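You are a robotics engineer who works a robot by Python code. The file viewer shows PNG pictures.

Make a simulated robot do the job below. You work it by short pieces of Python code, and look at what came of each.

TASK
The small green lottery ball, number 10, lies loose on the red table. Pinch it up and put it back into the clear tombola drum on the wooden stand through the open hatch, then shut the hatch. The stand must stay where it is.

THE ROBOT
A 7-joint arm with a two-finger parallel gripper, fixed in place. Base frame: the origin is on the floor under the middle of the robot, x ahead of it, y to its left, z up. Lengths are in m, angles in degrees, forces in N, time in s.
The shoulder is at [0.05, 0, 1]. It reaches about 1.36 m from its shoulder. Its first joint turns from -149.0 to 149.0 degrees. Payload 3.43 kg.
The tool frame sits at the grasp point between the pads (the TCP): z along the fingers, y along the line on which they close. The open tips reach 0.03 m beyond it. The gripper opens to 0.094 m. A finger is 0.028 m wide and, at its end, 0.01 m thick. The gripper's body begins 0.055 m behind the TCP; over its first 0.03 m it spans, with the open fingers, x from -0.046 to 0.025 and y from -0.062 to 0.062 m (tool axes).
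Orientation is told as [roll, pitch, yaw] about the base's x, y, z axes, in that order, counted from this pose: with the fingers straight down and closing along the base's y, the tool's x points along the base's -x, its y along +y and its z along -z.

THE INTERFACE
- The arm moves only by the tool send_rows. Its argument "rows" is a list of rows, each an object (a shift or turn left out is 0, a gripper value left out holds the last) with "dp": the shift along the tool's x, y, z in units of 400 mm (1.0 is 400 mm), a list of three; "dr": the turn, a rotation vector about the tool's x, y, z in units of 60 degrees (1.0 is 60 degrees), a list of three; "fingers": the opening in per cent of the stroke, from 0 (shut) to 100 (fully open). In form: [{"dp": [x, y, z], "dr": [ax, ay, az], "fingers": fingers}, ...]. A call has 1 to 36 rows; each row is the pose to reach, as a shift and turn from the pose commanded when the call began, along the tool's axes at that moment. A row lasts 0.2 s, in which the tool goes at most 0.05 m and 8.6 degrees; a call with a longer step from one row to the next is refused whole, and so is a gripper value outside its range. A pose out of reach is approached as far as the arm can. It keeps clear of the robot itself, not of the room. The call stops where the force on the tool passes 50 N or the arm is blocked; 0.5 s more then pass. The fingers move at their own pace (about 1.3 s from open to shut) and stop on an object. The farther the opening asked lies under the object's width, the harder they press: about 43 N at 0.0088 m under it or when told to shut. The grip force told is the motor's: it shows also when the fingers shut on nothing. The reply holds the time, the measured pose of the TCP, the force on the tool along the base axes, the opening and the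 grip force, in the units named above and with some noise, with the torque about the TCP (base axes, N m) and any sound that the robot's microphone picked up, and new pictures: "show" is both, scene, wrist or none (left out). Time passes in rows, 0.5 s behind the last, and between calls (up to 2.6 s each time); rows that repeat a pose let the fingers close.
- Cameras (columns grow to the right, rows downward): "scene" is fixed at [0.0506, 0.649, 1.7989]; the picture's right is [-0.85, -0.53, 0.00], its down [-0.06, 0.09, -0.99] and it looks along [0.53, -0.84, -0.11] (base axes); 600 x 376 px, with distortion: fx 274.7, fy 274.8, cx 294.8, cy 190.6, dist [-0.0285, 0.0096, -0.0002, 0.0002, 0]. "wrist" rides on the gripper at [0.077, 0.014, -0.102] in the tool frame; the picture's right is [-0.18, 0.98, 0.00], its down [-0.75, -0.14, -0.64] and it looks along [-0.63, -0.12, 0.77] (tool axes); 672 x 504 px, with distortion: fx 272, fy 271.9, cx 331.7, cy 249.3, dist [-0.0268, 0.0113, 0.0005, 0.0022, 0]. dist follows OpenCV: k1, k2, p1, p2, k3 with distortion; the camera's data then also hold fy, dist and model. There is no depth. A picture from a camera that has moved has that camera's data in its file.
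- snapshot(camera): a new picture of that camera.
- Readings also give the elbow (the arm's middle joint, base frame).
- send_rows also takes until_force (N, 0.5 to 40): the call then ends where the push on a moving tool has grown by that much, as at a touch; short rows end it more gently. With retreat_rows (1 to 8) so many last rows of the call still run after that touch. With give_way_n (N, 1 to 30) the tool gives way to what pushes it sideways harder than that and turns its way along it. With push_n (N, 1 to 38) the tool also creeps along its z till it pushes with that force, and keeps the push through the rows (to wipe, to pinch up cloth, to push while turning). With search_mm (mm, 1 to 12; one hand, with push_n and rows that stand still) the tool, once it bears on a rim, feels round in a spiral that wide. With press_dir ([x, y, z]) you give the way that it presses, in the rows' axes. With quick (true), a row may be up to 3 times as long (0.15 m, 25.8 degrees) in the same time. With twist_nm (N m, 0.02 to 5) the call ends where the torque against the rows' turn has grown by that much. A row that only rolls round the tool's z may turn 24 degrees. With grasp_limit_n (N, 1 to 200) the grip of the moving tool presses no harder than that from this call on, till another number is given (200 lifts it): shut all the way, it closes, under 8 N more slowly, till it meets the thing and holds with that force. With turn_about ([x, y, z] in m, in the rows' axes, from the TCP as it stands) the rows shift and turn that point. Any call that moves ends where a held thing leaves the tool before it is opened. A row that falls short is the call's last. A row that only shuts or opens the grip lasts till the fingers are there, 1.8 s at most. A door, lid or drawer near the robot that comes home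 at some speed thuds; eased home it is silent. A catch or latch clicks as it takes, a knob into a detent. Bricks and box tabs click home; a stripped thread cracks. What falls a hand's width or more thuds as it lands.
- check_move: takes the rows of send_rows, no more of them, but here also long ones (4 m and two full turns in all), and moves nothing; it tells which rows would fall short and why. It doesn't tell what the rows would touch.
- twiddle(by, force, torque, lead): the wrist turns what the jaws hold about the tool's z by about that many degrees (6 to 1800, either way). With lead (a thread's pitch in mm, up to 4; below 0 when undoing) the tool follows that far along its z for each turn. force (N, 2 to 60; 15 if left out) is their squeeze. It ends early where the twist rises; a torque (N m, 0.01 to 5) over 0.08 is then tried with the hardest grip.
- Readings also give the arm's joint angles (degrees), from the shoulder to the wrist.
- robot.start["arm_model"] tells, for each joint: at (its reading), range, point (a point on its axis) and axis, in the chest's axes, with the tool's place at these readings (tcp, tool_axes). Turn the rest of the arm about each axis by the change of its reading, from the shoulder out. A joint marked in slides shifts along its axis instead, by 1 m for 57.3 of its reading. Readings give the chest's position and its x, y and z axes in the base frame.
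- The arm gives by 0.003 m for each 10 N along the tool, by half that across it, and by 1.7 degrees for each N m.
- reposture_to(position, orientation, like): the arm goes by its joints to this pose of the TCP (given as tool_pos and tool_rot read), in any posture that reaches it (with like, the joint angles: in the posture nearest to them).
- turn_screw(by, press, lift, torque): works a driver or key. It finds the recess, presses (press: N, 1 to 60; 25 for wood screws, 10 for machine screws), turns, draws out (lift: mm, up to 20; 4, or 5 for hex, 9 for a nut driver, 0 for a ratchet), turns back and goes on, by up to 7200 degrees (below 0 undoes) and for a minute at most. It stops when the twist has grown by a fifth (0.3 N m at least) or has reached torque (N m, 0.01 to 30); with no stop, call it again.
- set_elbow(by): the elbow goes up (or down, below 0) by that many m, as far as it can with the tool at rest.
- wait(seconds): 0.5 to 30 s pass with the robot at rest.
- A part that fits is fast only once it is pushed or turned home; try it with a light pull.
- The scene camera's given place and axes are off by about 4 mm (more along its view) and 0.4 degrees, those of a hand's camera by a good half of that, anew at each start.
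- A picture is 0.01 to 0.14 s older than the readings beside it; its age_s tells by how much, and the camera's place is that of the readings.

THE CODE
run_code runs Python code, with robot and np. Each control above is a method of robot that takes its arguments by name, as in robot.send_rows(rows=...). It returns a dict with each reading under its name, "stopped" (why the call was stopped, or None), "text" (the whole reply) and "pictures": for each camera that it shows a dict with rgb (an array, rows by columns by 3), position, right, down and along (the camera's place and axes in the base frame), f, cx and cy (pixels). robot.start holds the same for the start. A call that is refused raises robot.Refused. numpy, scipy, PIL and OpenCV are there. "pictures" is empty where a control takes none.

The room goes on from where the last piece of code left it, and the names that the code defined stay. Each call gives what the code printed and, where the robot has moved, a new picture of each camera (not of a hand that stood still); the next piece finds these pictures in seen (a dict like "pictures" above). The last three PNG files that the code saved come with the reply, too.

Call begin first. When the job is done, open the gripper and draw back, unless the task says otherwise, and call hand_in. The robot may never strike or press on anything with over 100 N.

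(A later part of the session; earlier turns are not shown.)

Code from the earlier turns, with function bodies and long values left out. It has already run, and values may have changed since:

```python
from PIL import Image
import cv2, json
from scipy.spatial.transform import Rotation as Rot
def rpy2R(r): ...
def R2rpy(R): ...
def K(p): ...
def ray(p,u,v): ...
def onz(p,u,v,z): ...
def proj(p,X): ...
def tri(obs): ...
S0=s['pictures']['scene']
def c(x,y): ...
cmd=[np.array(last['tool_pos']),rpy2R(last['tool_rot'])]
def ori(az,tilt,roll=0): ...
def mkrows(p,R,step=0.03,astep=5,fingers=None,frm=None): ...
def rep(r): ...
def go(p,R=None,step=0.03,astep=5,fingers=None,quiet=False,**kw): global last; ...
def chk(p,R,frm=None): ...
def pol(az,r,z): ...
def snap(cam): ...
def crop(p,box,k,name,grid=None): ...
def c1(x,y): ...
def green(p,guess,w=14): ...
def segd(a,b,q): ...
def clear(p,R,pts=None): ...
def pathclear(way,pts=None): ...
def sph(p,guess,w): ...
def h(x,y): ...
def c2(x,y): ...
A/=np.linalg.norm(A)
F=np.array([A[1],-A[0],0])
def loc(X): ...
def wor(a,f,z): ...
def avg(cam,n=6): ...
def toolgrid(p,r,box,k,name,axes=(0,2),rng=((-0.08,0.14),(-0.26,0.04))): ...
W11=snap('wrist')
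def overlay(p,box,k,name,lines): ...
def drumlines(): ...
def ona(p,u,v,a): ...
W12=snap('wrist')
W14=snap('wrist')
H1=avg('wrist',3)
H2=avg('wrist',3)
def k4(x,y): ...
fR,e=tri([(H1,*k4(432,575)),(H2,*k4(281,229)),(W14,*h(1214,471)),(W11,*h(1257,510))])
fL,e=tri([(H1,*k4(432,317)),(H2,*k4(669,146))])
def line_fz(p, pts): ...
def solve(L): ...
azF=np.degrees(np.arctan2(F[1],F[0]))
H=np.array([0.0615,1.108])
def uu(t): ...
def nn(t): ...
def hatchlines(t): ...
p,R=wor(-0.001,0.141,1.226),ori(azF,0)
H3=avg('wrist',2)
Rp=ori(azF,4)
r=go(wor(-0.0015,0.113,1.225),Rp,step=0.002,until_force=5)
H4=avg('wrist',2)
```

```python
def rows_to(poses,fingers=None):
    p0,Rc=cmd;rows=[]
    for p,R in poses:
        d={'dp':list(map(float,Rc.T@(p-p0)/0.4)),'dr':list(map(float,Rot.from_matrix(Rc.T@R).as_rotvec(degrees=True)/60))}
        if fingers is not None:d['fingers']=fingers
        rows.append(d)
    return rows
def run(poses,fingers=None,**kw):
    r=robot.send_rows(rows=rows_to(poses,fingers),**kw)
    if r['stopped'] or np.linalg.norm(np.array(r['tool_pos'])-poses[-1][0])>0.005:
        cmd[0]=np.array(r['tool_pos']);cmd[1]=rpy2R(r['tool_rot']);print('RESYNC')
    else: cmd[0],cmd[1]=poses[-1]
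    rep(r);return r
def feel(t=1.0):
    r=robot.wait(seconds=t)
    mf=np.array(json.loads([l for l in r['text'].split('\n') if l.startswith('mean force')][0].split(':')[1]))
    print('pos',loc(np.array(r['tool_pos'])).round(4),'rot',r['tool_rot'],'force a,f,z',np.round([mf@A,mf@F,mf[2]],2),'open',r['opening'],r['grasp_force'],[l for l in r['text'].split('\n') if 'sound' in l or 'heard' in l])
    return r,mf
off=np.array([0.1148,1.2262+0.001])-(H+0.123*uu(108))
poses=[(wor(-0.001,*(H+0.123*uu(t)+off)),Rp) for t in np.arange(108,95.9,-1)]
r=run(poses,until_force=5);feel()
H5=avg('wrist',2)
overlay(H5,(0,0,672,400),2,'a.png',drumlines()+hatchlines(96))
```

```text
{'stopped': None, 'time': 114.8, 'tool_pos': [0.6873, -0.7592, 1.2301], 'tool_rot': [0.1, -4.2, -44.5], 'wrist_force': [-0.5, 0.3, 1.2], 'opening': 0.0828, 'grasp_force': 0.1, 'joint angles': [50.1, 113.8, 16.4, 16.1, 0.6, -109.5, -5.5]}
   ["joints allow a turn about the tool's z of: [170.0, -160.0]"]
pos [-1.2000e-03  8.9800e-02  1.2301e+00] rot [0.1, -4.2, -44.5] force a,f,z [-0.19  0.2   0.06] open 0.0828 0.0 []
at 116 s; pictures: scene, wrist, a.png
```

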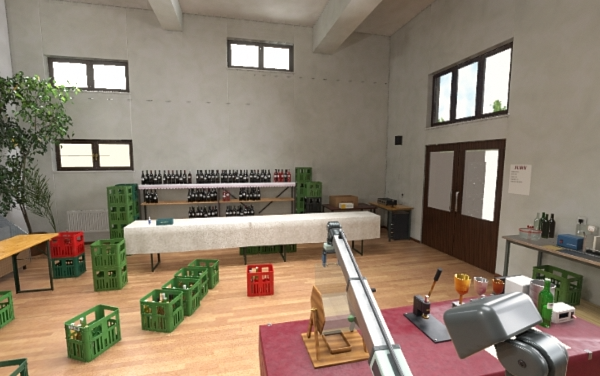

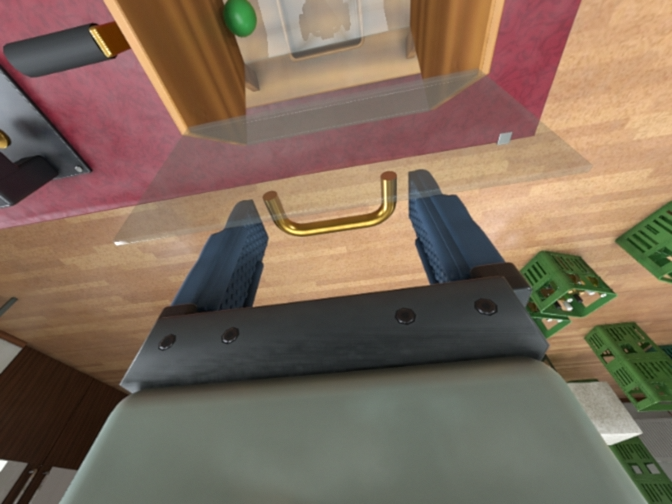

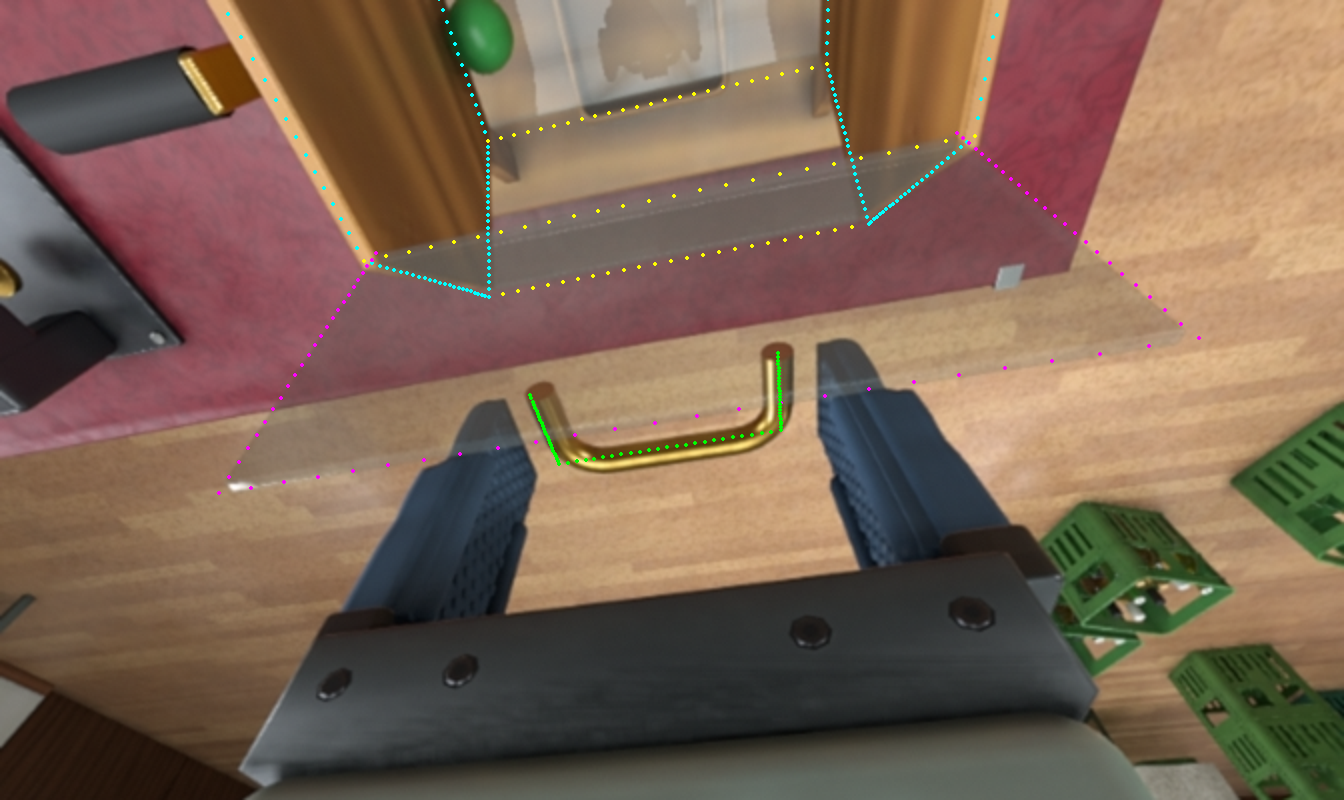

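```python
ft=H+0.104*uu(96)
pts=[loc(onz(H5,*h(*q),ft[1])) for q in [(541,391),(777,352)]];print(pts)
ac=(pts[0][0]+pts[1][0])/2;print(ac)
p=loc(cmd[0]);p[0]=ac
r=run([(wor(*p),Rp)]*2)
r=robot.send_rows(rows=[{'fingers':f} for f in (80,80)],grasp_limit_n=4)
r=robot.send_rows(rows=[{'fingers':0}]*5,grasp_limit_n=4);rep(r)
feel()
H6=avg('wrist',2)
overlay(H6,(0,0,672,400),2,'a.png',drumlines()+hatchlines(96))
```

```text
[array([-0.02827757,  0.07328019,  1.21143028]), array([0.02935178, 0.07349406, 1.21143028])]
0.0005371052010882428
{'stopped': None, 'time': 116.4, 'tool_pos': [0.6882, -0.7577, 1.2286], 'tool_rot': [0.1, -4.2, -44.5], 'wrist_force': [-0.2, 0.5, 0.2], 'opening': 0.0828, 'grasp_force': 0.0, 'joint angles': [50.0, 113.8, 16.4, 16.1, 0.5, -109.5, -5.4]}
   ["joints allow a turn about the tool's z of: [170.0, -160.0]"]
{'stopped': 'stopped in row 3: the held thing left the tool; the commanded pose is now the measured one', 'time': 119.9, 'tool_pos': [0.6875, -0.7593, 1.2305], 'tool_rot': [-0.1, -4.3, -44.5], 'wrist_force': [-2.2, -2.0, -0.1], 'opening': 0.0675, 'grasp_force': 1.3, 'joint angles': [50.0, 113.8, 16.4, 16.1, 0.3, -109.5, -5.5]}
   ['mean force: [-0.83, -0.84, 0.08]', "joints allow a turn about the tool's z of: [170.0, -160.0]", 'stopped in row 3: the held thing left the tool; the commanded pose is now the measured one']
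pos [-0.0013  0.0898  1.2305] rot [-0.1, -4.3, -44.5] force a,f,z [-0.28  0.07  0.13] open 0.0675 5.2 []
at 121 s; pictures: scene, wrist, a.png
```

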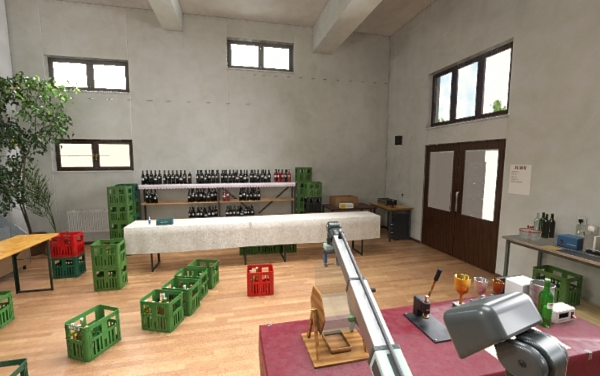

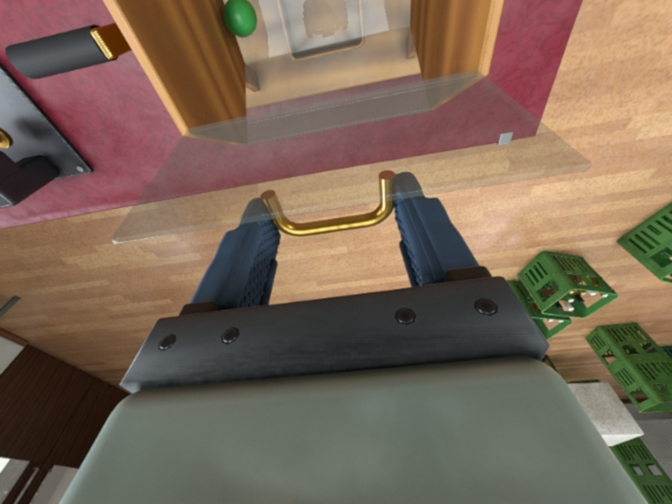

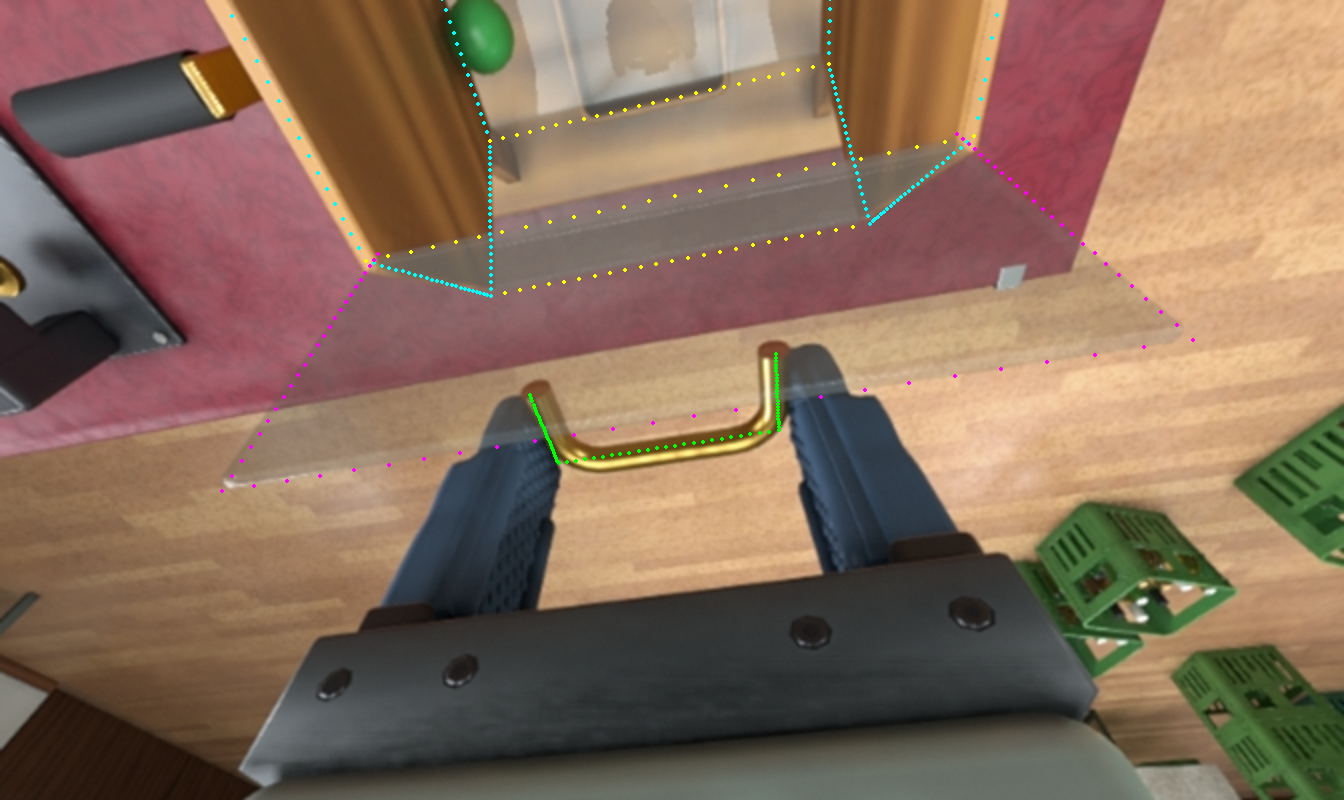

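```python
cmd[0]=np.array([0.6875,-0.7593,1.2305]);cmd[1]=rpy2R([-0.1,-4.3,-44.5])
p_start,R_start=cmd[0].copy(),cmd[1].copy()
a0=loc(p_start)[0]
def PV(t,dr=0): return wor(a0,*(H+(0.104+dr)*uu(t)+0.011*nn(t)))
offT=R_start.T@(PV(96)-p_start);print(offT)
def arc(t,dr=0,da=0):
    dt=(96-t)*(88-4.3)/96
    R=Rot.from_rotvec(-A*np.radians(dt)).as_matrix()@R_start
    return PV(t,dr)+da*A-R@offT,R
print(R2rpy(arc(0)[1]),loc(arc(0)[0]))
print(robot.check_move(rows=rows_to([arc(t) for t in np.arange(92,-1,-4)]))['text'])
r=run([arc(t) for t in np.arange(95,83.9,-1)],until_force=6);feel()
H7=avg('wrist',2)
overlay(H7,(0,0,672,400),2,'a.png',drumlines()+hatchlines(84))
```

```text
[8.02707938e-03 4.78590904e-05 1.96729992e-02]
[ -3.47575341 -87.99651304 -41.23194954] [-0.00126111 -0.06188093  1.12770878]
every row is in reach
{'stopped': None, 'time': 123.8, 'tool_pos': [0.6693, -0.7401, 1.2336], 'tool_rot': [-0.2, -14.8, -44.5], 'wrist_force': [0.4, 0.0, -2.1], 'opening': 0.0675, 'grasp_force': 4.9, 'joint angles': [50.3, 115.0, 14.7, 14.5, 1.4, -100.3, -5.5]}
   ["joints allow a turn about the tool's z of: [170.0, -160.0]"]
pos [-4.0000e-04  6.3500e-02  1.2336e+00] rot [-0.3, -14.8, -44.4] force a,f,z [-0.33  0.08 -0.75] open 0.0675 5.0 []
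at 125 s; pictures: scene, wrist, a.png
```

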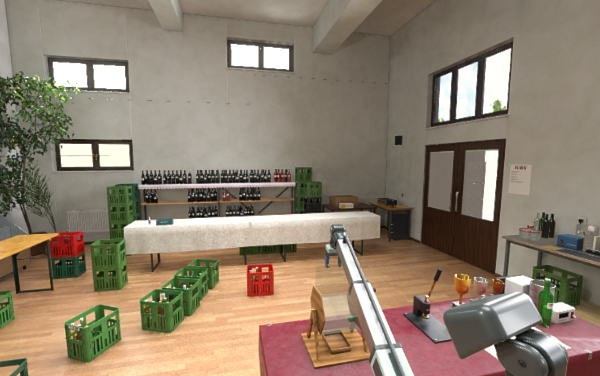

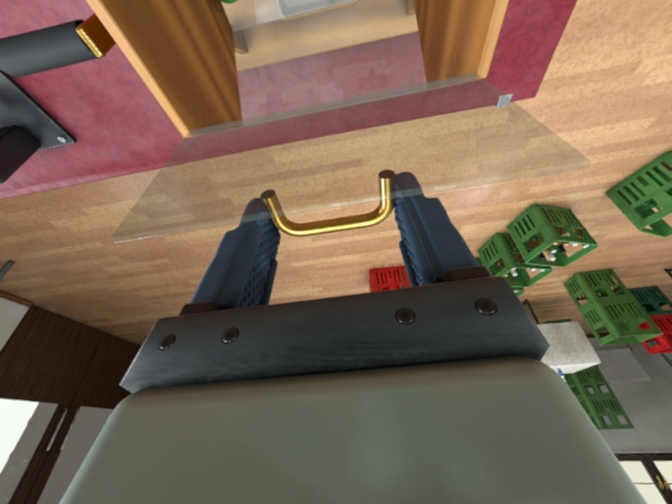

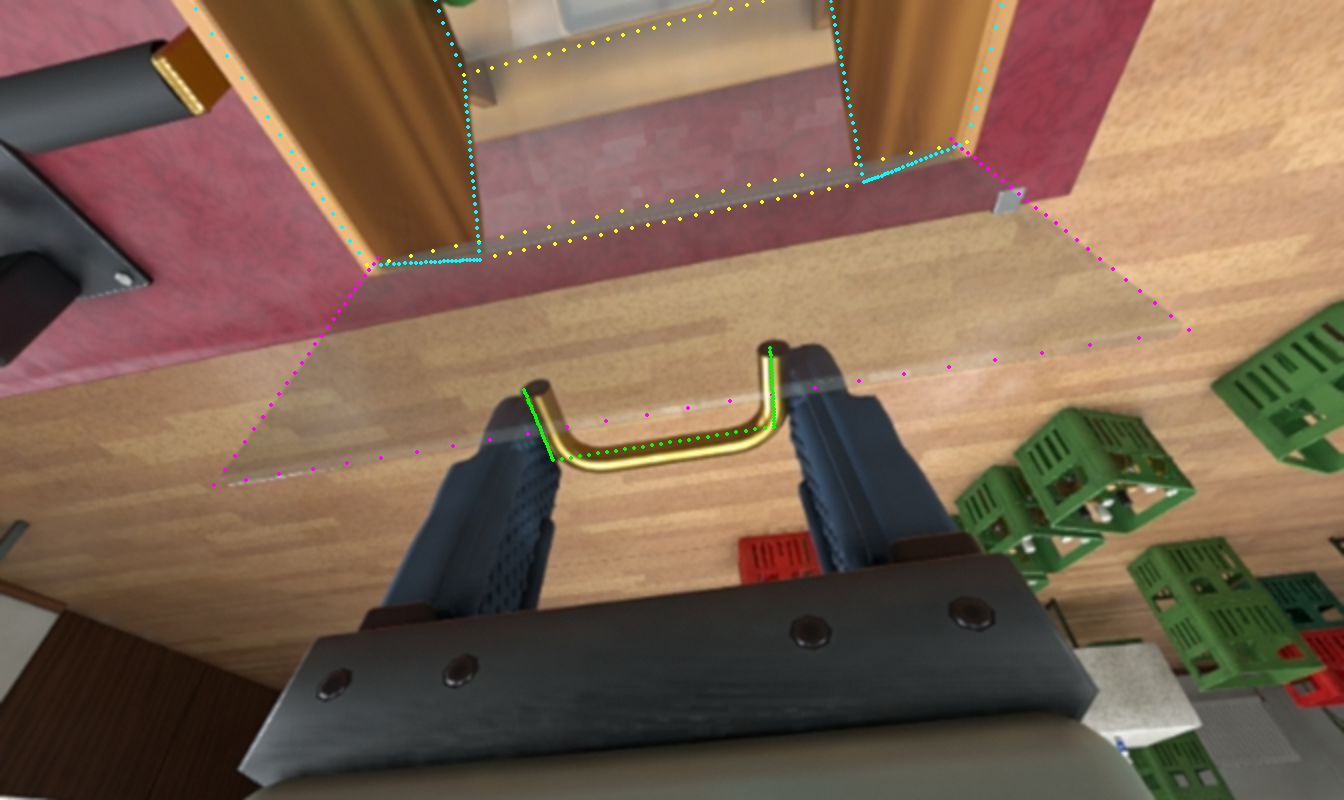

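```python
th=84;dr=0.0
def step_to(t2,ds=1.5):
    global th,dr
    n=int(np.ceil(abs(th-t2)/ds))
    r=run([arc(t,dr) for t in np.linspace(th,t2,n+1)[1:]],until_force=6)
    r2,mf=feel(0.8)
    if r['stopped']: return False
    th=t2
    fr=np.array([mf@F,mf[2]])@uu(th); ft=np.array([mf@F,mf[2]])@nn(th)
    print('  th',th,'radial',round(fr,2),'normal',round(ft,2))
    if abs(fr)>1: dr+=np.clip(fr*0.00025,-0.001,0.001)
    return True
for t2 in (72,60,48):
    if not step_to(t2): break
H8=avg('wrist',2)
overlay(H8,(0,0,672,400),2,'a.png',drumlines()+hatchlines(th))
```

```text
{'stopped': None, 'time': 126.8, 'tool_pos': [0.6527, -0.7217, 1.2316], 'tool_rot': [-0.2, -25.3, -44.3], 'wrist_force': [-1.0, -0.5, 0.5], 'opening': 0.0672, 'grasp_force': 5.2, 'joint angles': [50.7, 115.7, 13.0, 12.7, 2.4, -90.6, -5.7]}
   ["joints allow a turn about the tool's z of: [170.0, -160.0]"]
pos [1.1000e-03 3.8800e-02 1.2316e+00] rot [-0.2, -25.3, -44.3] force a,f,z [-1.28 -0.06 -0.89] open 0.0672 4.8 []
  th 72 radial -0.83 normal -0.33
{'stopped': None, 'time': 129.7, 'tool_pos': [0.6352, -0.7053, 1.2239], 'tool_rot': [-0.1, -35.9, -44.5], 'wrist_force': [0.7, 2.0, 0.0], 'opening': 0.0672, 'grasp_force': 4.5, 'joint angles': [51.2, 115.8, 11.2, 11.0, 3.9, -80.2, -6.1]}
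   ["joints allow a turn about the tool's z of: [170.0, -160.0]"]
pos [4.0000e-04 1.4500e-02 1.2237e+00] rot [-0.1, -35.9, -44.5] force a,f,z [ 0.78  0.25 -0.41] open 0.0672 4.5 []
  th 60 radial -0.48 normal 0.01
{'stopped': None, 'time': 132.6, 'tool_pos': [0.619, -0.6893, 1.2107], 'tool_rot': [-0.2, -46.0, -44.4], 'wrist_force': [-0.7, 0.5, 1.1], 'opening': 0.0672, 'grasp_force': 4.9, 'joint angles': [51.6, 115.1, 9.5, 9.3, 5.2, -69.3, -6.9]}
   ["joints allow a turn about the tool's z of: [180.0, -160.0]"]
pos [ 5.0000e-04 -7.9000e-03  1.2107e+00] rot [-0.3, -45.9, -44.5] force a,f,z [ 0.33  0.29 -0.32] open 0.0672 4.8 []
  th 48 radial -0.43 normal 0.0
at 133 s; pictures: scene, wrist, a.png
```

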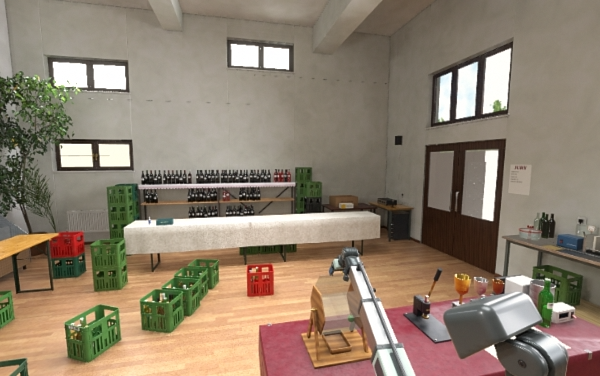

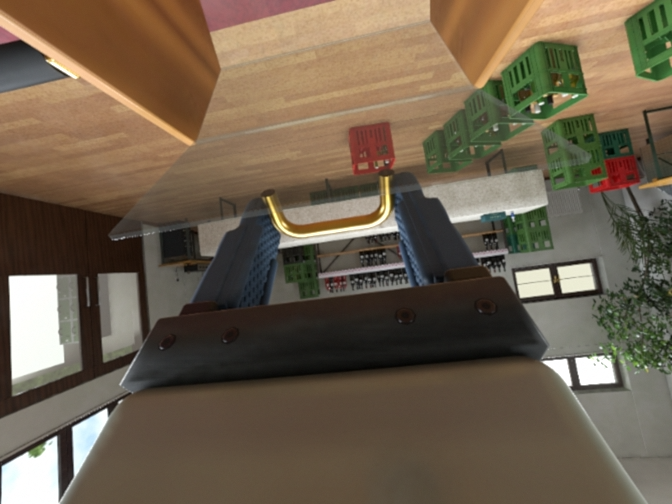

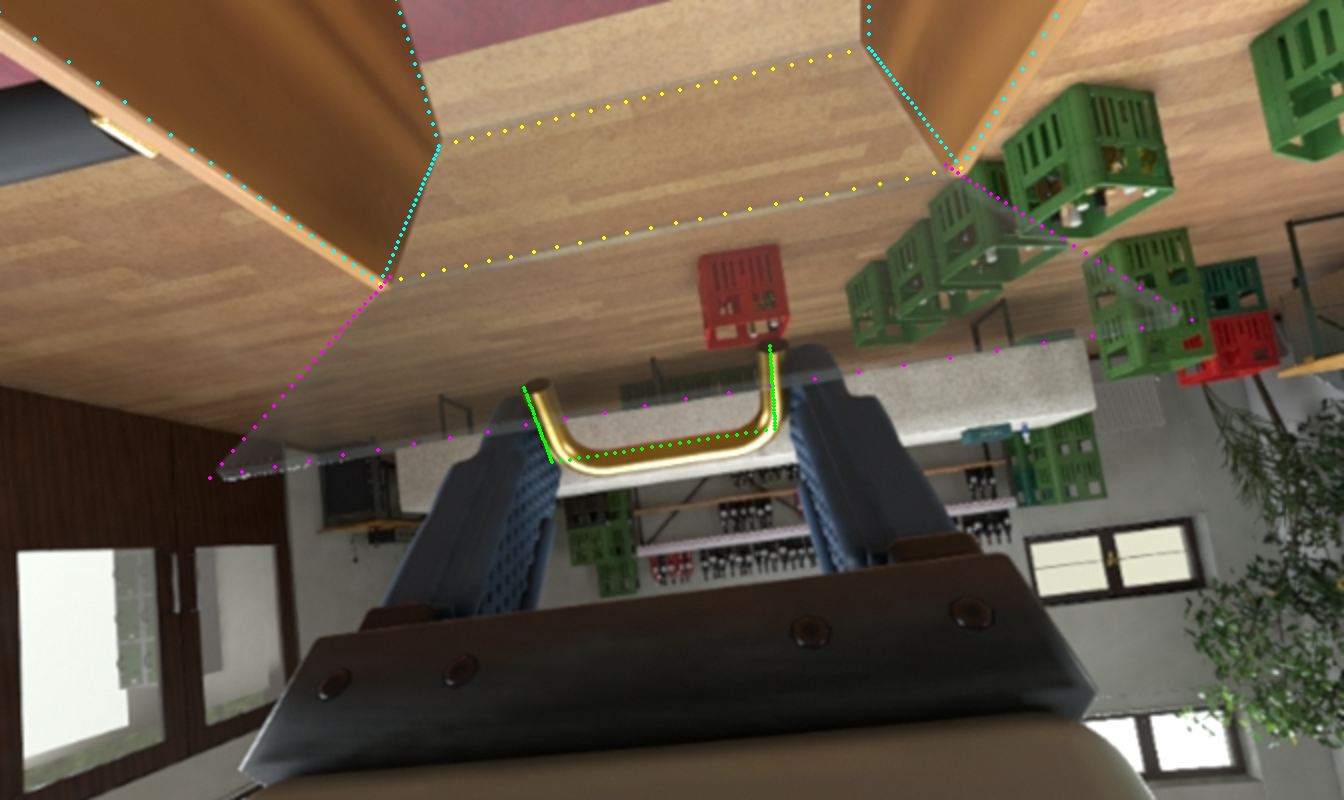

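```python
for t2 in (36,24,14,7):
    if not step_to(t2): break
H9=avg('wrist',2)
overlay(H9,(0,0,672,400),2,'a.png',drumlines()+hatchlines(th))
```

```text
{'stopped': None, 'time': 135.5, 'tool_pos': [0.6039, -0.6748, 1.1954], 'tool_rot': [-0.3, -56.8, -44.3], 'wrist_force': [2.5, 4.2, 0.1], 'opening': 0.0672, 'grasp_force': 4.8, 'joint angles': [52.0, 113.3, 7.9, 7.6, 7.4, -57.0, -8.3]}
   ["joints allow a turn about the tool's z of: [180.0, -160.0]"]
pos [ 2.0000e-04 -2.9000e-02  1.1954e+00] rot [-0.3, -56.7, -44.3] force a,f,z [ 3.97  0.39 -1.16] open 0.0672 4.3 []
  th 36 radial -1.0 normal -0.71
{'stopped': None, 'time': 138.3, 'tool_pos': [0.5919, -0.6632, 1.1751], 'tool_rot': [-0.2, -67.2, -44.2], 'wrist_force': [2.5, 1.2, -1.2], 'opening': 0.0672, 'grasp_force': 4.9, 'joint angles': [52.4, 110.5, 6.4, 6.2, 10.6, -44.0, -10.9]}
   ["joints allow a turn about the tool's z of: [180.0, -160.0]"]
pos [ 1.0000e-04 -4.5800e-02  1.1752e+00] rot [-0.2, -67.2, -44.2] force a,f,z [ 3.73  1.1  -0.92] open 0.0672 4.8 []
  th 24 radial -1.38 normal -0.39
{'stopped': None, 'time': 141.0, 'tool_pos': [0.5873, -0.6581, 1.1566], 'tool_rot': [-0.6, -75.8, -44.0], 'wrist_force': [3.5, 2.9, -0.3], 'opening': 0.0672, 'grasp_force': 5.0, 'joint angles': [52.7, 107.4, 5.5, 5.3, 14.9, -32.7, -14.8]}
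   ["joints allow a turn about the tool's z of: [180.0, -150.0]"]
pos [ 4.0000e-04 -5.2700e-02  1.1566e+00] rot [-0.6, -75.8, -44.0] force a,f,z [ 4.04  0.93 -0.69] open 0.0672 4.4 []
  th 14 radial -1.07 normal -0.44
{'stopped': None, 'time': 143.2, 'tool_pos': [0.5826, -0.6543, 1.1409], 'tool_rot': [-0.7, -81.8, -43.8], 'wrist_force': [4.4, 0.5, -3.1], 'opening': 0.0672, 'grasp_force': 4.7, 'joint angles': [52.8, 104.7, 5.0, 4.7, 20.2, -24.5, -19.8]}
   ["joints allow a turn about the tool's z of: [190.0, -150.0]"]
pos [-2.0000e-04 -5.8600e-02  1.1409e+00] rot [-1.0, -81.5, -43.5] force a,f,z [ 3.92  1.25 -3.84] open 0.0672 5.2 []
  th 7 radial -1.71 normal -3.66
at 144 s; pictures: scene, wrist, a.png
```

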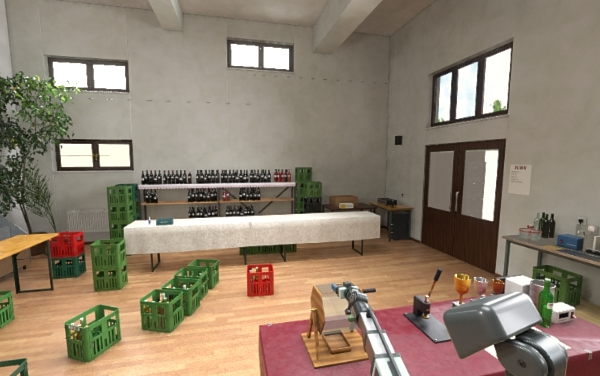

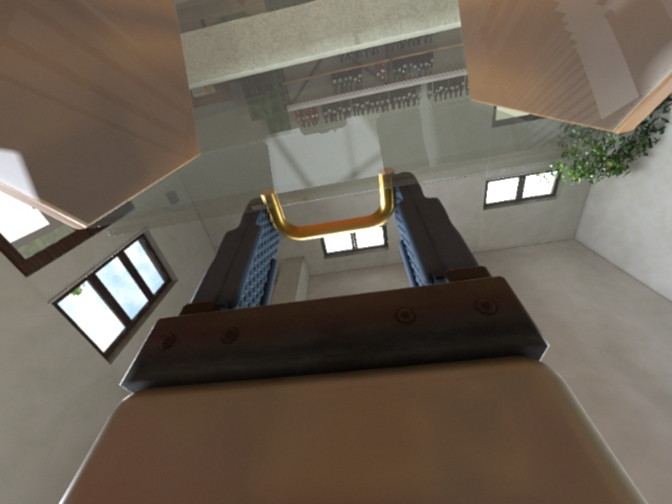

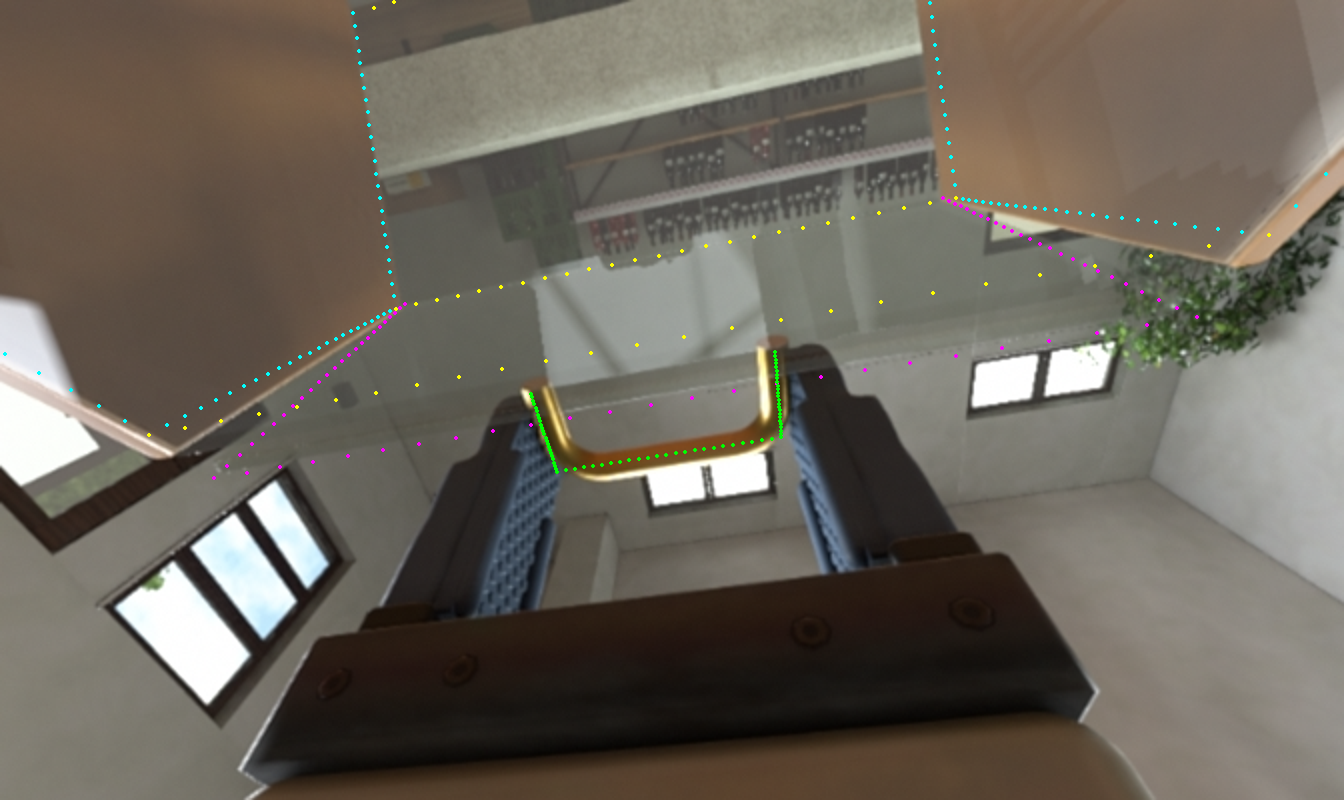

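```python
da=0.0007
for t2 in (5.5,4,2.5,1):
    r=run([arc(t,dr,da) for t in np.linspace(th,t2,4)[1:]],until_force=8)
    r2,mf=feel(0.8)
    if r['stopped']: break
    th=t2
    if mf[2]>1: break
H10=avg('wrist',2)
overlay(H10,(0,0,672,400),2,'a.png',drumlines()+hatchlines(th));print(th)
```

```text
{'stopped': None, 'time': 145.0, 'tool_pos': [0.582, -0.6542, 1.137], 'tool_rot': [0.4, -83.1, -44.7], 'wrist_force': [1.0, -1.1, -4.8], 'opening': 0.0677, 'grasp_force': 5.3, 'joint angles': [52.8, 104.1, 4.9, 4.6, 22.3, -22.5, -21.7]}
   ["joints allow a turn about the tool's z of: [190.0, -150.0]"]
pos [-6.0000e-04 -5.9300e-02  1.1373e+00] rot [0.4, -83.2, -44.8] force a,f,z [-0.69  0.72 -4.93] open 0.0671 4.7 []
{'stopped': None, 'time': 146.7, 'tool_pos': [0.5827, -0.654, 1.1364], 'tool_rot': [-0.6, -84.6, -43.9], 'wrist_force': [-0.8, 0.0, 2.1], 'opening': 0.0672, 'grasp_force': 4.0, 'joint angles': [52.8, 103.5, 4.8, 4.6, 24.0, -20.7, -23.5]}
   ["joints allow a turn about the tool's z of: [190.0, -150.0]", 'heard: click']
pos [ 2.0000e-04 -5.8800e-02  1.1364e+00] rot [-1.1, -84.6, -43.3] force a,f,z [ 0.31 -0.39  2.3 ] open 0.0672 3.5 []
4
at 148 s; pictures: scene, wrist, a.png
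```

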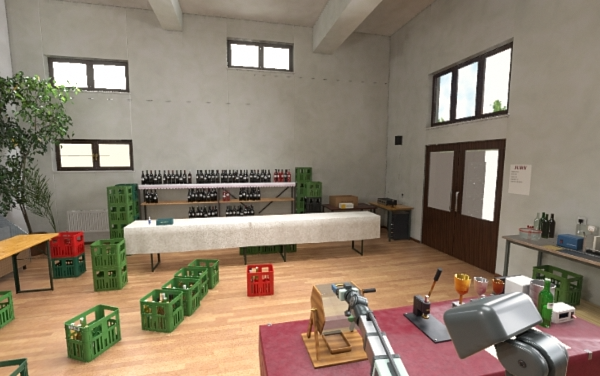

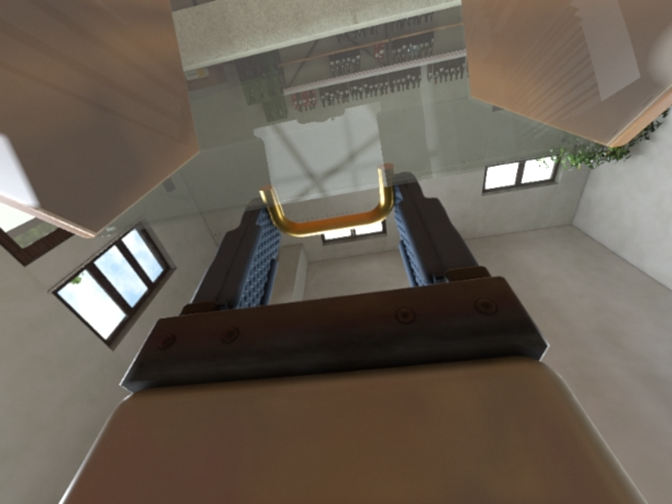

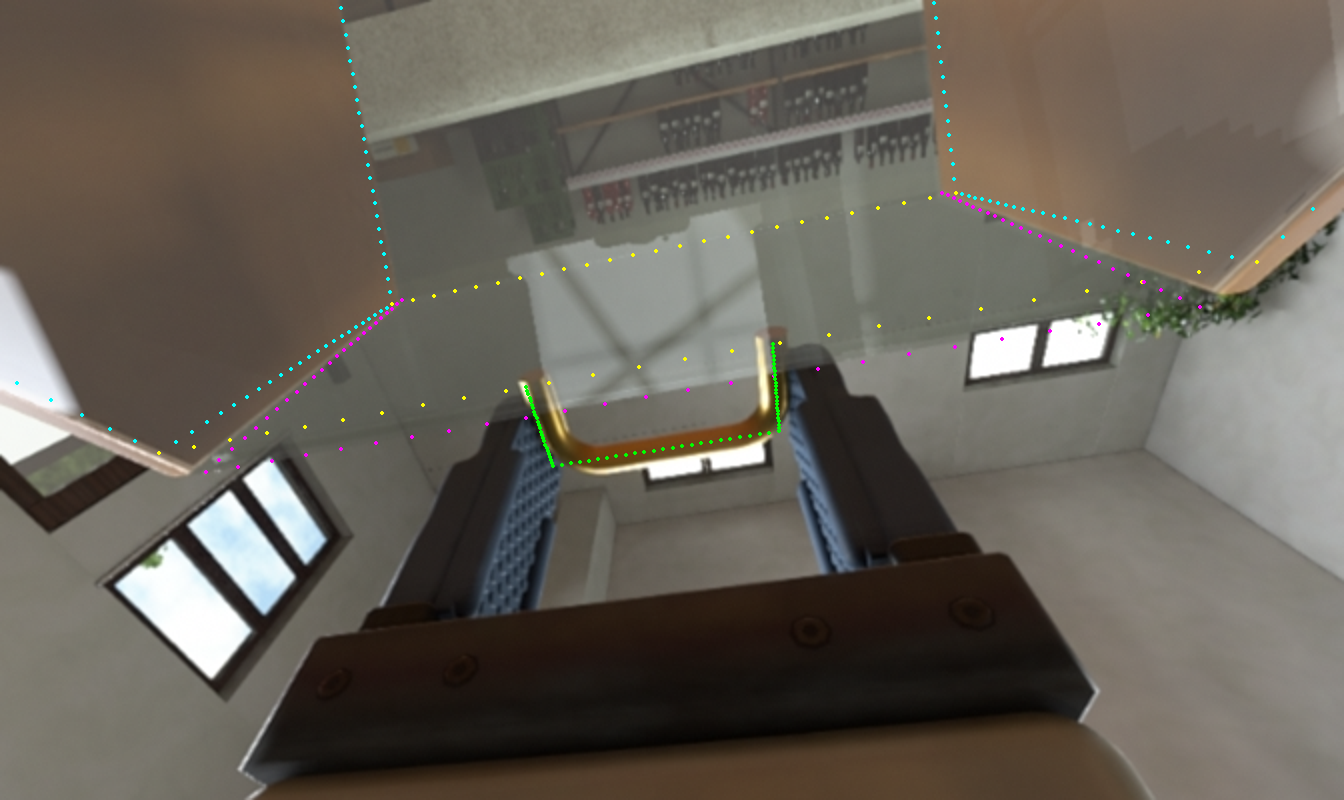

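```python
r=robot.send_rows(rows=[{'fingers':92}]*4);rep(r);feel()
r=go(cmd[0]+np.array([0,0,0.03])-0.005*F,step=0.005,until_force=4)
if not r['stopped']:
    r=go(cmd[0]+np.array([0,0,0.06])-0.03*F,step=0.015,fingers=100)
    r=go(wor(0,-0.10,1.25),ori(azF,14),step=0.02,astep=5)
robot.wait(seconds=1);E1=avg('wrist',3)
overlay(E1,(0,0,672,400),2,'a.png',drumlines()+hatchlines(0))
```

```text
{'stopped': None, 'time': 148.9, 'tool_pos': [0.5827, -0.654, 1.1364], 'tool_rot': [-1.1, -84.6, -43.3], 'wrist_force': [-0.8, 0.1, -0.8], 'opening': 0.0859, 'grasp_force': 0.0, 'joint angles': [52.8, 103.5, 4.8, 4.6, 23.9, -20.7, -23.5]}
   ['mean force: [-0.1, 0.21, 0.41]', "joints allow a turn about the tool's z of: [190.0, -150.0]"]
pos [ 2.0000e-04 -5.8800e-02  1.1363e+00] rot [-1.1, -84.6, -43.3] force a,f,z [ 0.19 -0.19  0.1 ] open 0.0859 0.1 []
{'stopped': None, 'time': 151.8, 'tool_pos': [0.578, -0.6495, 1.1662], 'tool_rot': [-1.3, -84.5, -43.2], 'wrist_force': [-0.5, 0.0, -0.2], 'opening': 0.0859, 'grasp_force': 0.1, 'joint angles': [52.8, 106.1, 4.9, 4.6, 21.5, -23.1, -20.9]}
   ["joints allow a turn about the tool's z of: [190.0, -150.0]"]
{'stopped': None, 'time': 153.1, 'tool_pos': [0.5566, -0.6294, 1.226], 'tool_rot': [-1.5, -84.6, -42.9], 'wrist_force': [1.8, 1.1, -0.4], 'opening': 0.0942, 'grasp_force': 0.0, 'joint angles': [53.2, 111.9, 4.6, 4.4, 18.3, -28.8, -17.1]}
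   ["joints allow a turn about the tool's z of: [190.0, -150.0]"]
{'stopped': None, 'time': 156.5, 'tool_pos': [0.5528, -0.6247, 1.2507], 'tool_rot': [0.0, -14.0, -44.5], 'wrist_force': [0.5, 1.0, -0.1], 'opening': 0.0942, 'grasp_force': 0.0, 'joint angles': [51.6, 120.5, 10.8, 10.6, 1.8, -106.6, -6.4]}
   ["joints allow a turn about the tool's z of: [170.0, -160.0]"]
at 158 s; pictures: scene, wrist, a.png
```

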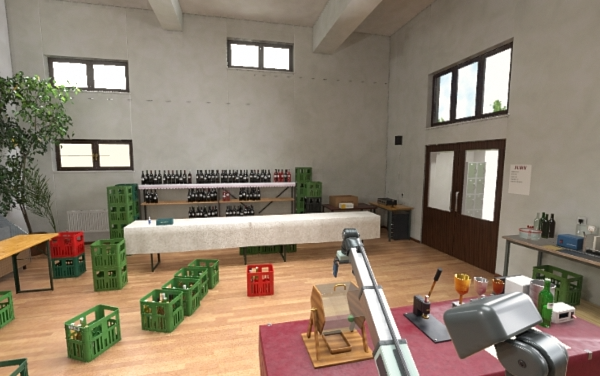

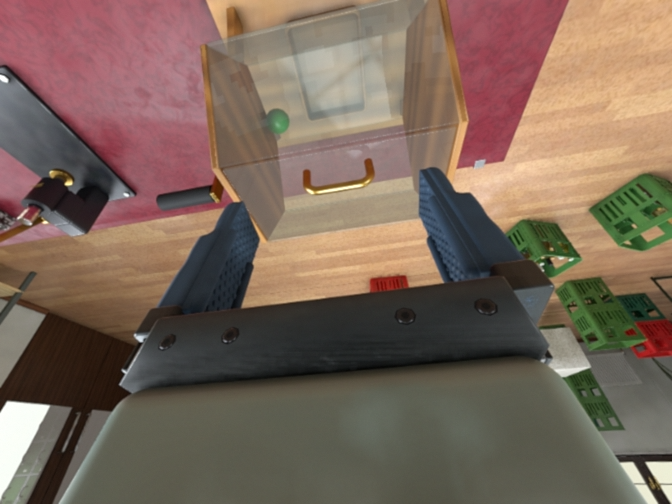

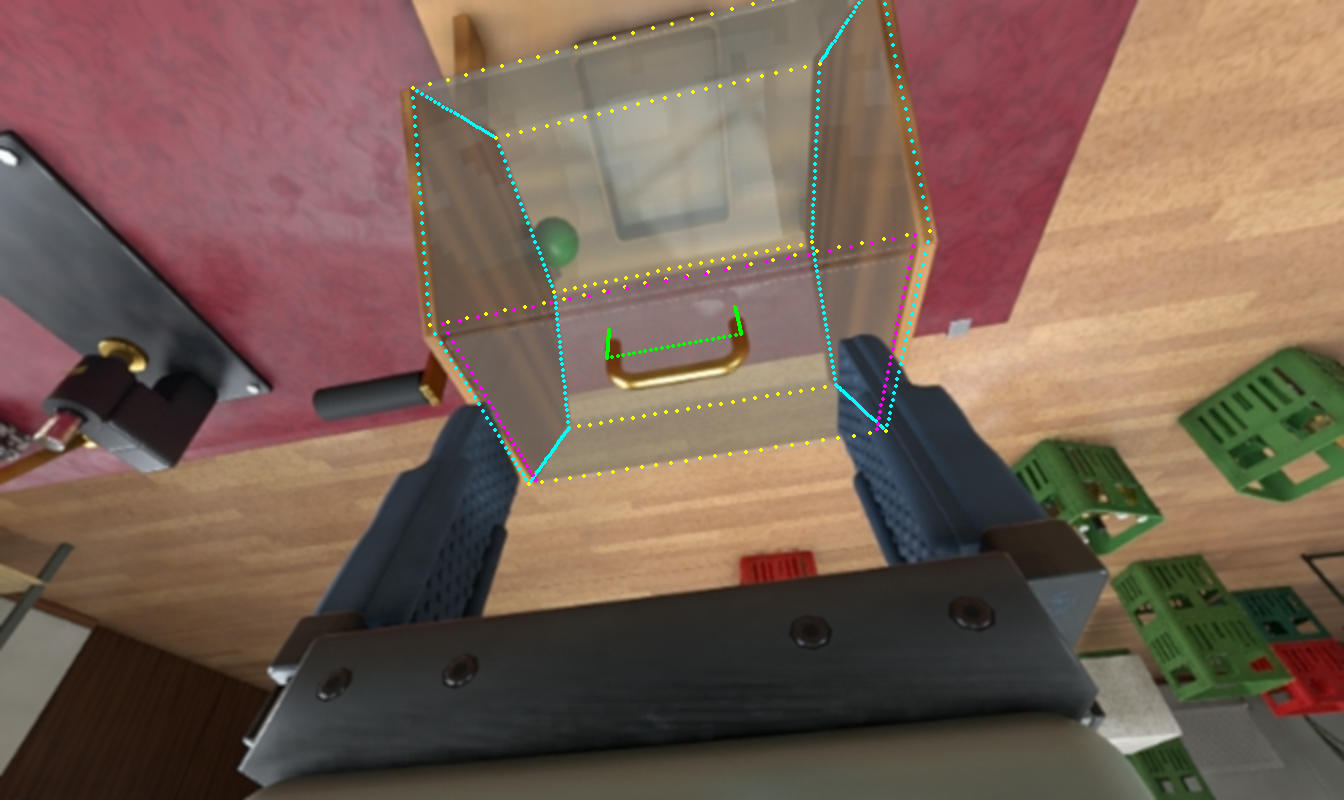

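```python
way=[(wor(0.23,-0.03,1.24),ori(-105,26)),(wor(0.23,-0.02,1.125),ori(-128,33))]
for p,R in way:
    chk(p,R); r=go(p,R,step=0.025,quiet=True)
rep(r);robot.wait(seconds=1);E2=avg('wrist',3)
crop(E2,(180,130,480,330),4,'a.png')
```

```text
every row is in reach
every row is in reach
{'stopped': None, 'time': 162.0, 'tool_pos': [0.772, -0.5158, 1.1251], 'tool_rot': [0.0, -33.3, -128.0], 'wrist_force': [0.2, -0.7, 0.3], 'opening': 0.0942, 'grasp_force': 0.0, 'joint angles': [28.6, 108.0, 12.9, 12.6, -35.2, -110.1, 87.6]}
   ["joints allow a turn about the tool's z of: [80.0, -80.0]"]
at 163 s; pictures: scene, wrist, a.png
```

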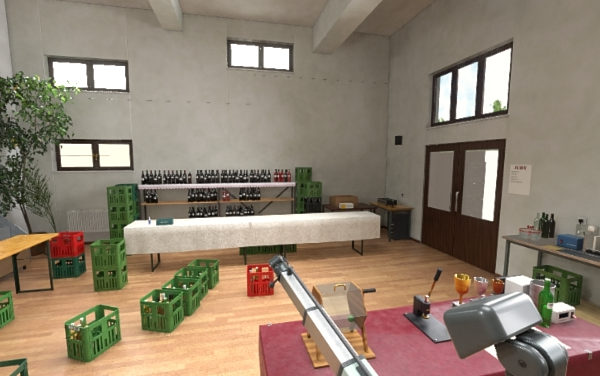

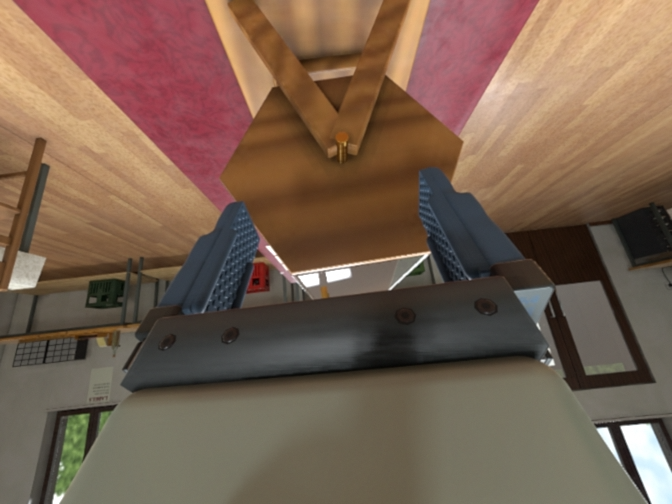

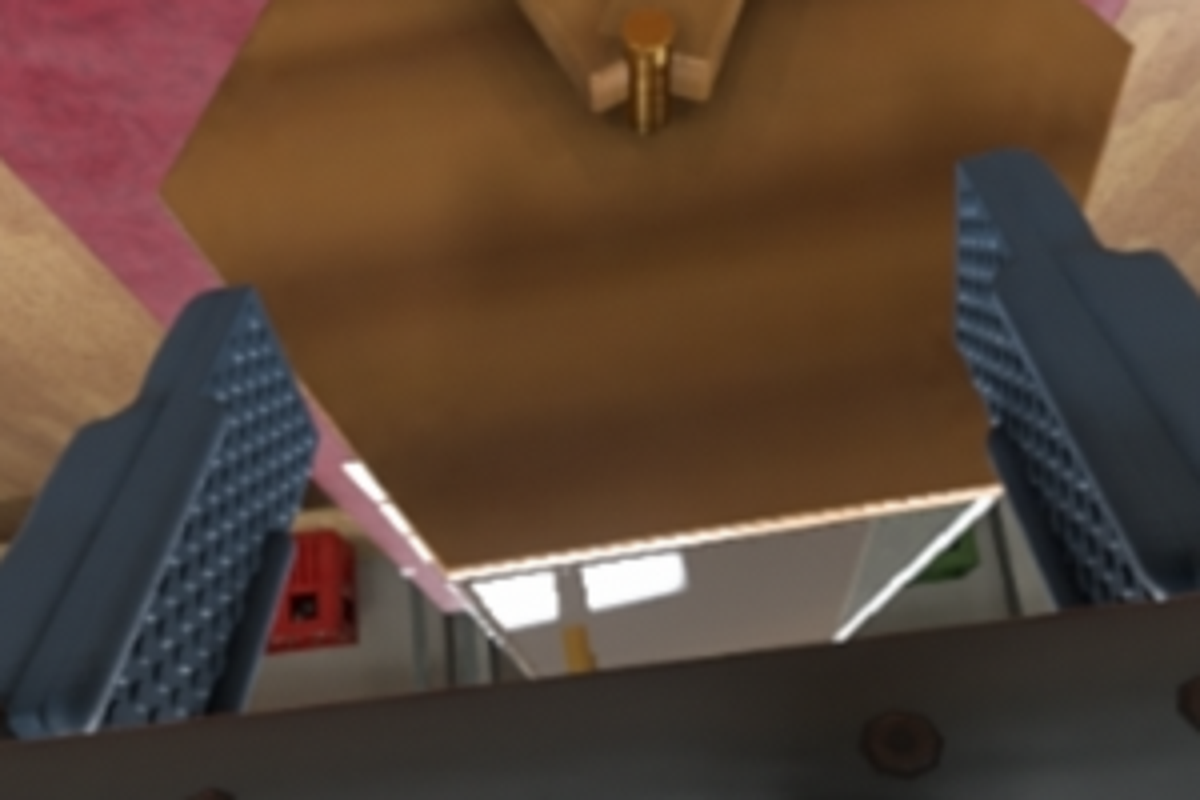

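```python
way=[(wor(0.26,-0.06,1.22),ori(-100,25)),(pol(-10,0.85,1.2),ori(-15,12)),(pol(5,0.9,1.15),ori(5,6))]
for p,R in way:
    chk(p,R); r=go(p,R,step=0.03,quiet=True)
rep(r);robot.wait(seconds=3);SF=avg('scene')
a=crop(S0,(290,250,450,376),5,'t.png');b=crop(SF,(290,250,450,376),5,'t.png')
im=Image.new('RGB',(a.width*2,a.height));im.paste(a,(0,0));im.paste(b,(a.width,0));im.save('a.png')
g=lambda p:cv2.cvtColor(p['rgb'],cv2.COLOR_RGB2GRAY).astype(np.float32)
print('stand shift px',cv2.phaseCorrelate(g(S0)[335:372,298:380],g(SF)[335:372,298:380]))
import os;os.remove('t.png')
```

```text
every row is in reach
every row is in reach
every row is in reach
{'stopped': None, 'time': 170.6, 'tool_pos': [0.9465, 0.0782, 1.1491], 'tool_rot': [-0.3, -5.9, 5.0], 'wrist_force': [1.0, 1.2, 0.0], 'opening': 0.0942, 'grasp_force': 0.1, 'joint angles': [-5.1, 111.6, 12.8, 12.7, -0.2, -105.7, 0.0]}
   ["joints allow a turn about the tool's z of: [170.0, -170.0]"]
stand shift px ((0.0762802392524975, 0.3089022641123371), 0.7972535236676535)
at 174 s; pictures: scene, wrist, a.png
```

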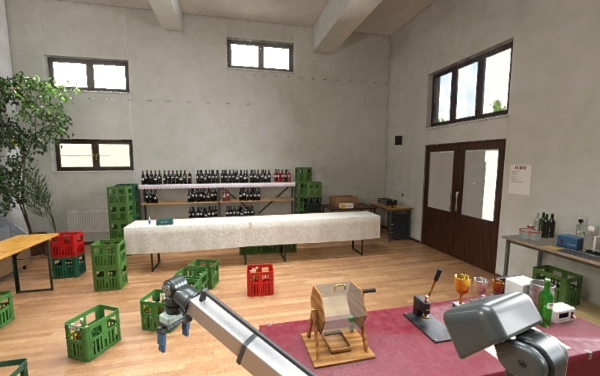

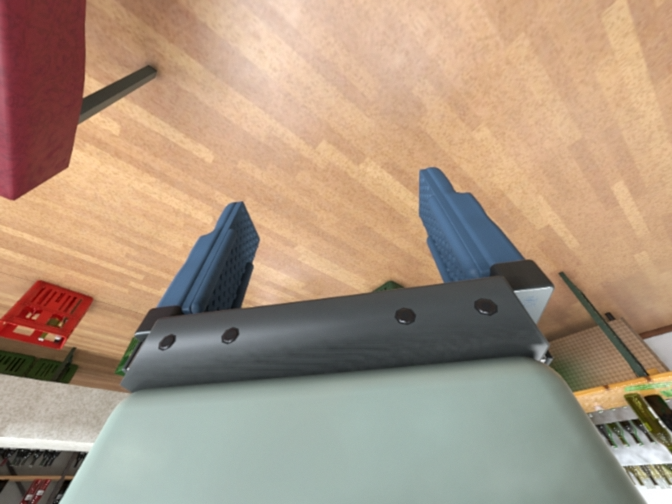

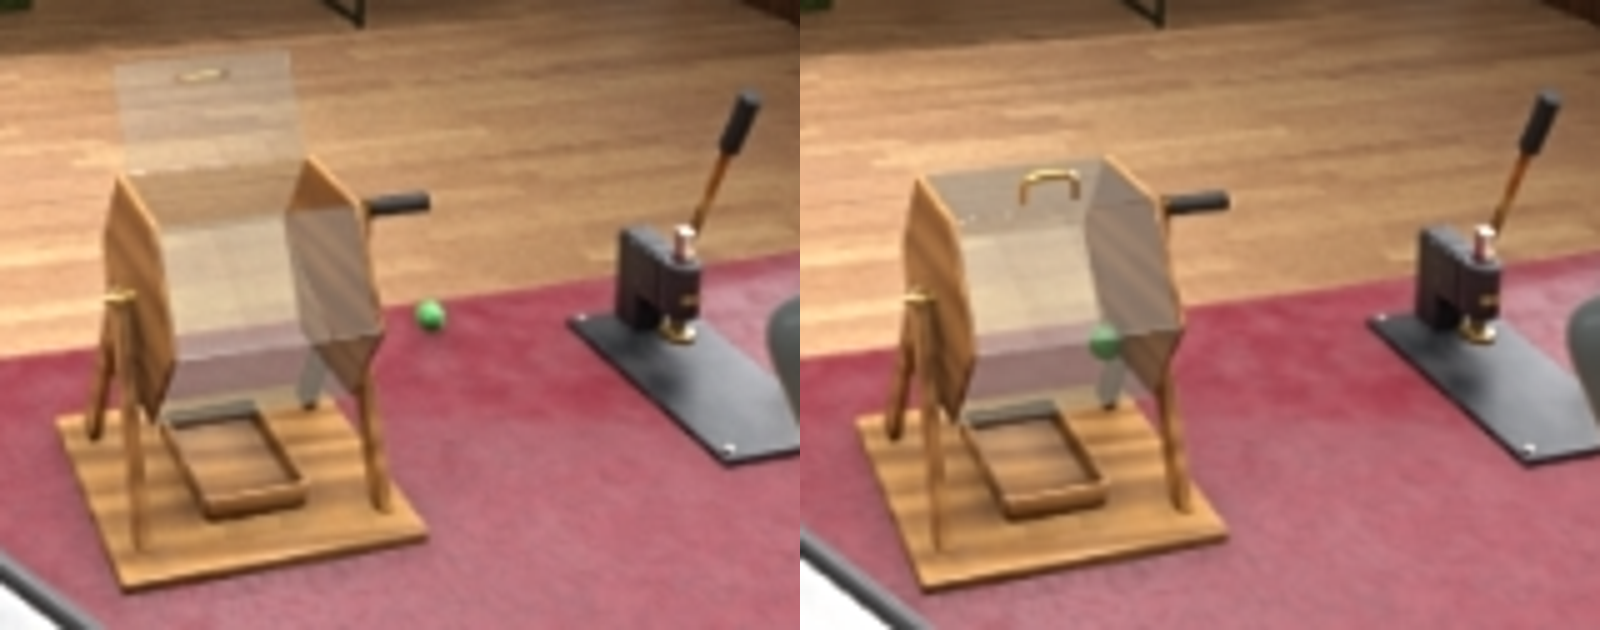

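Request:
hand_in()

```text
Handed in.
```

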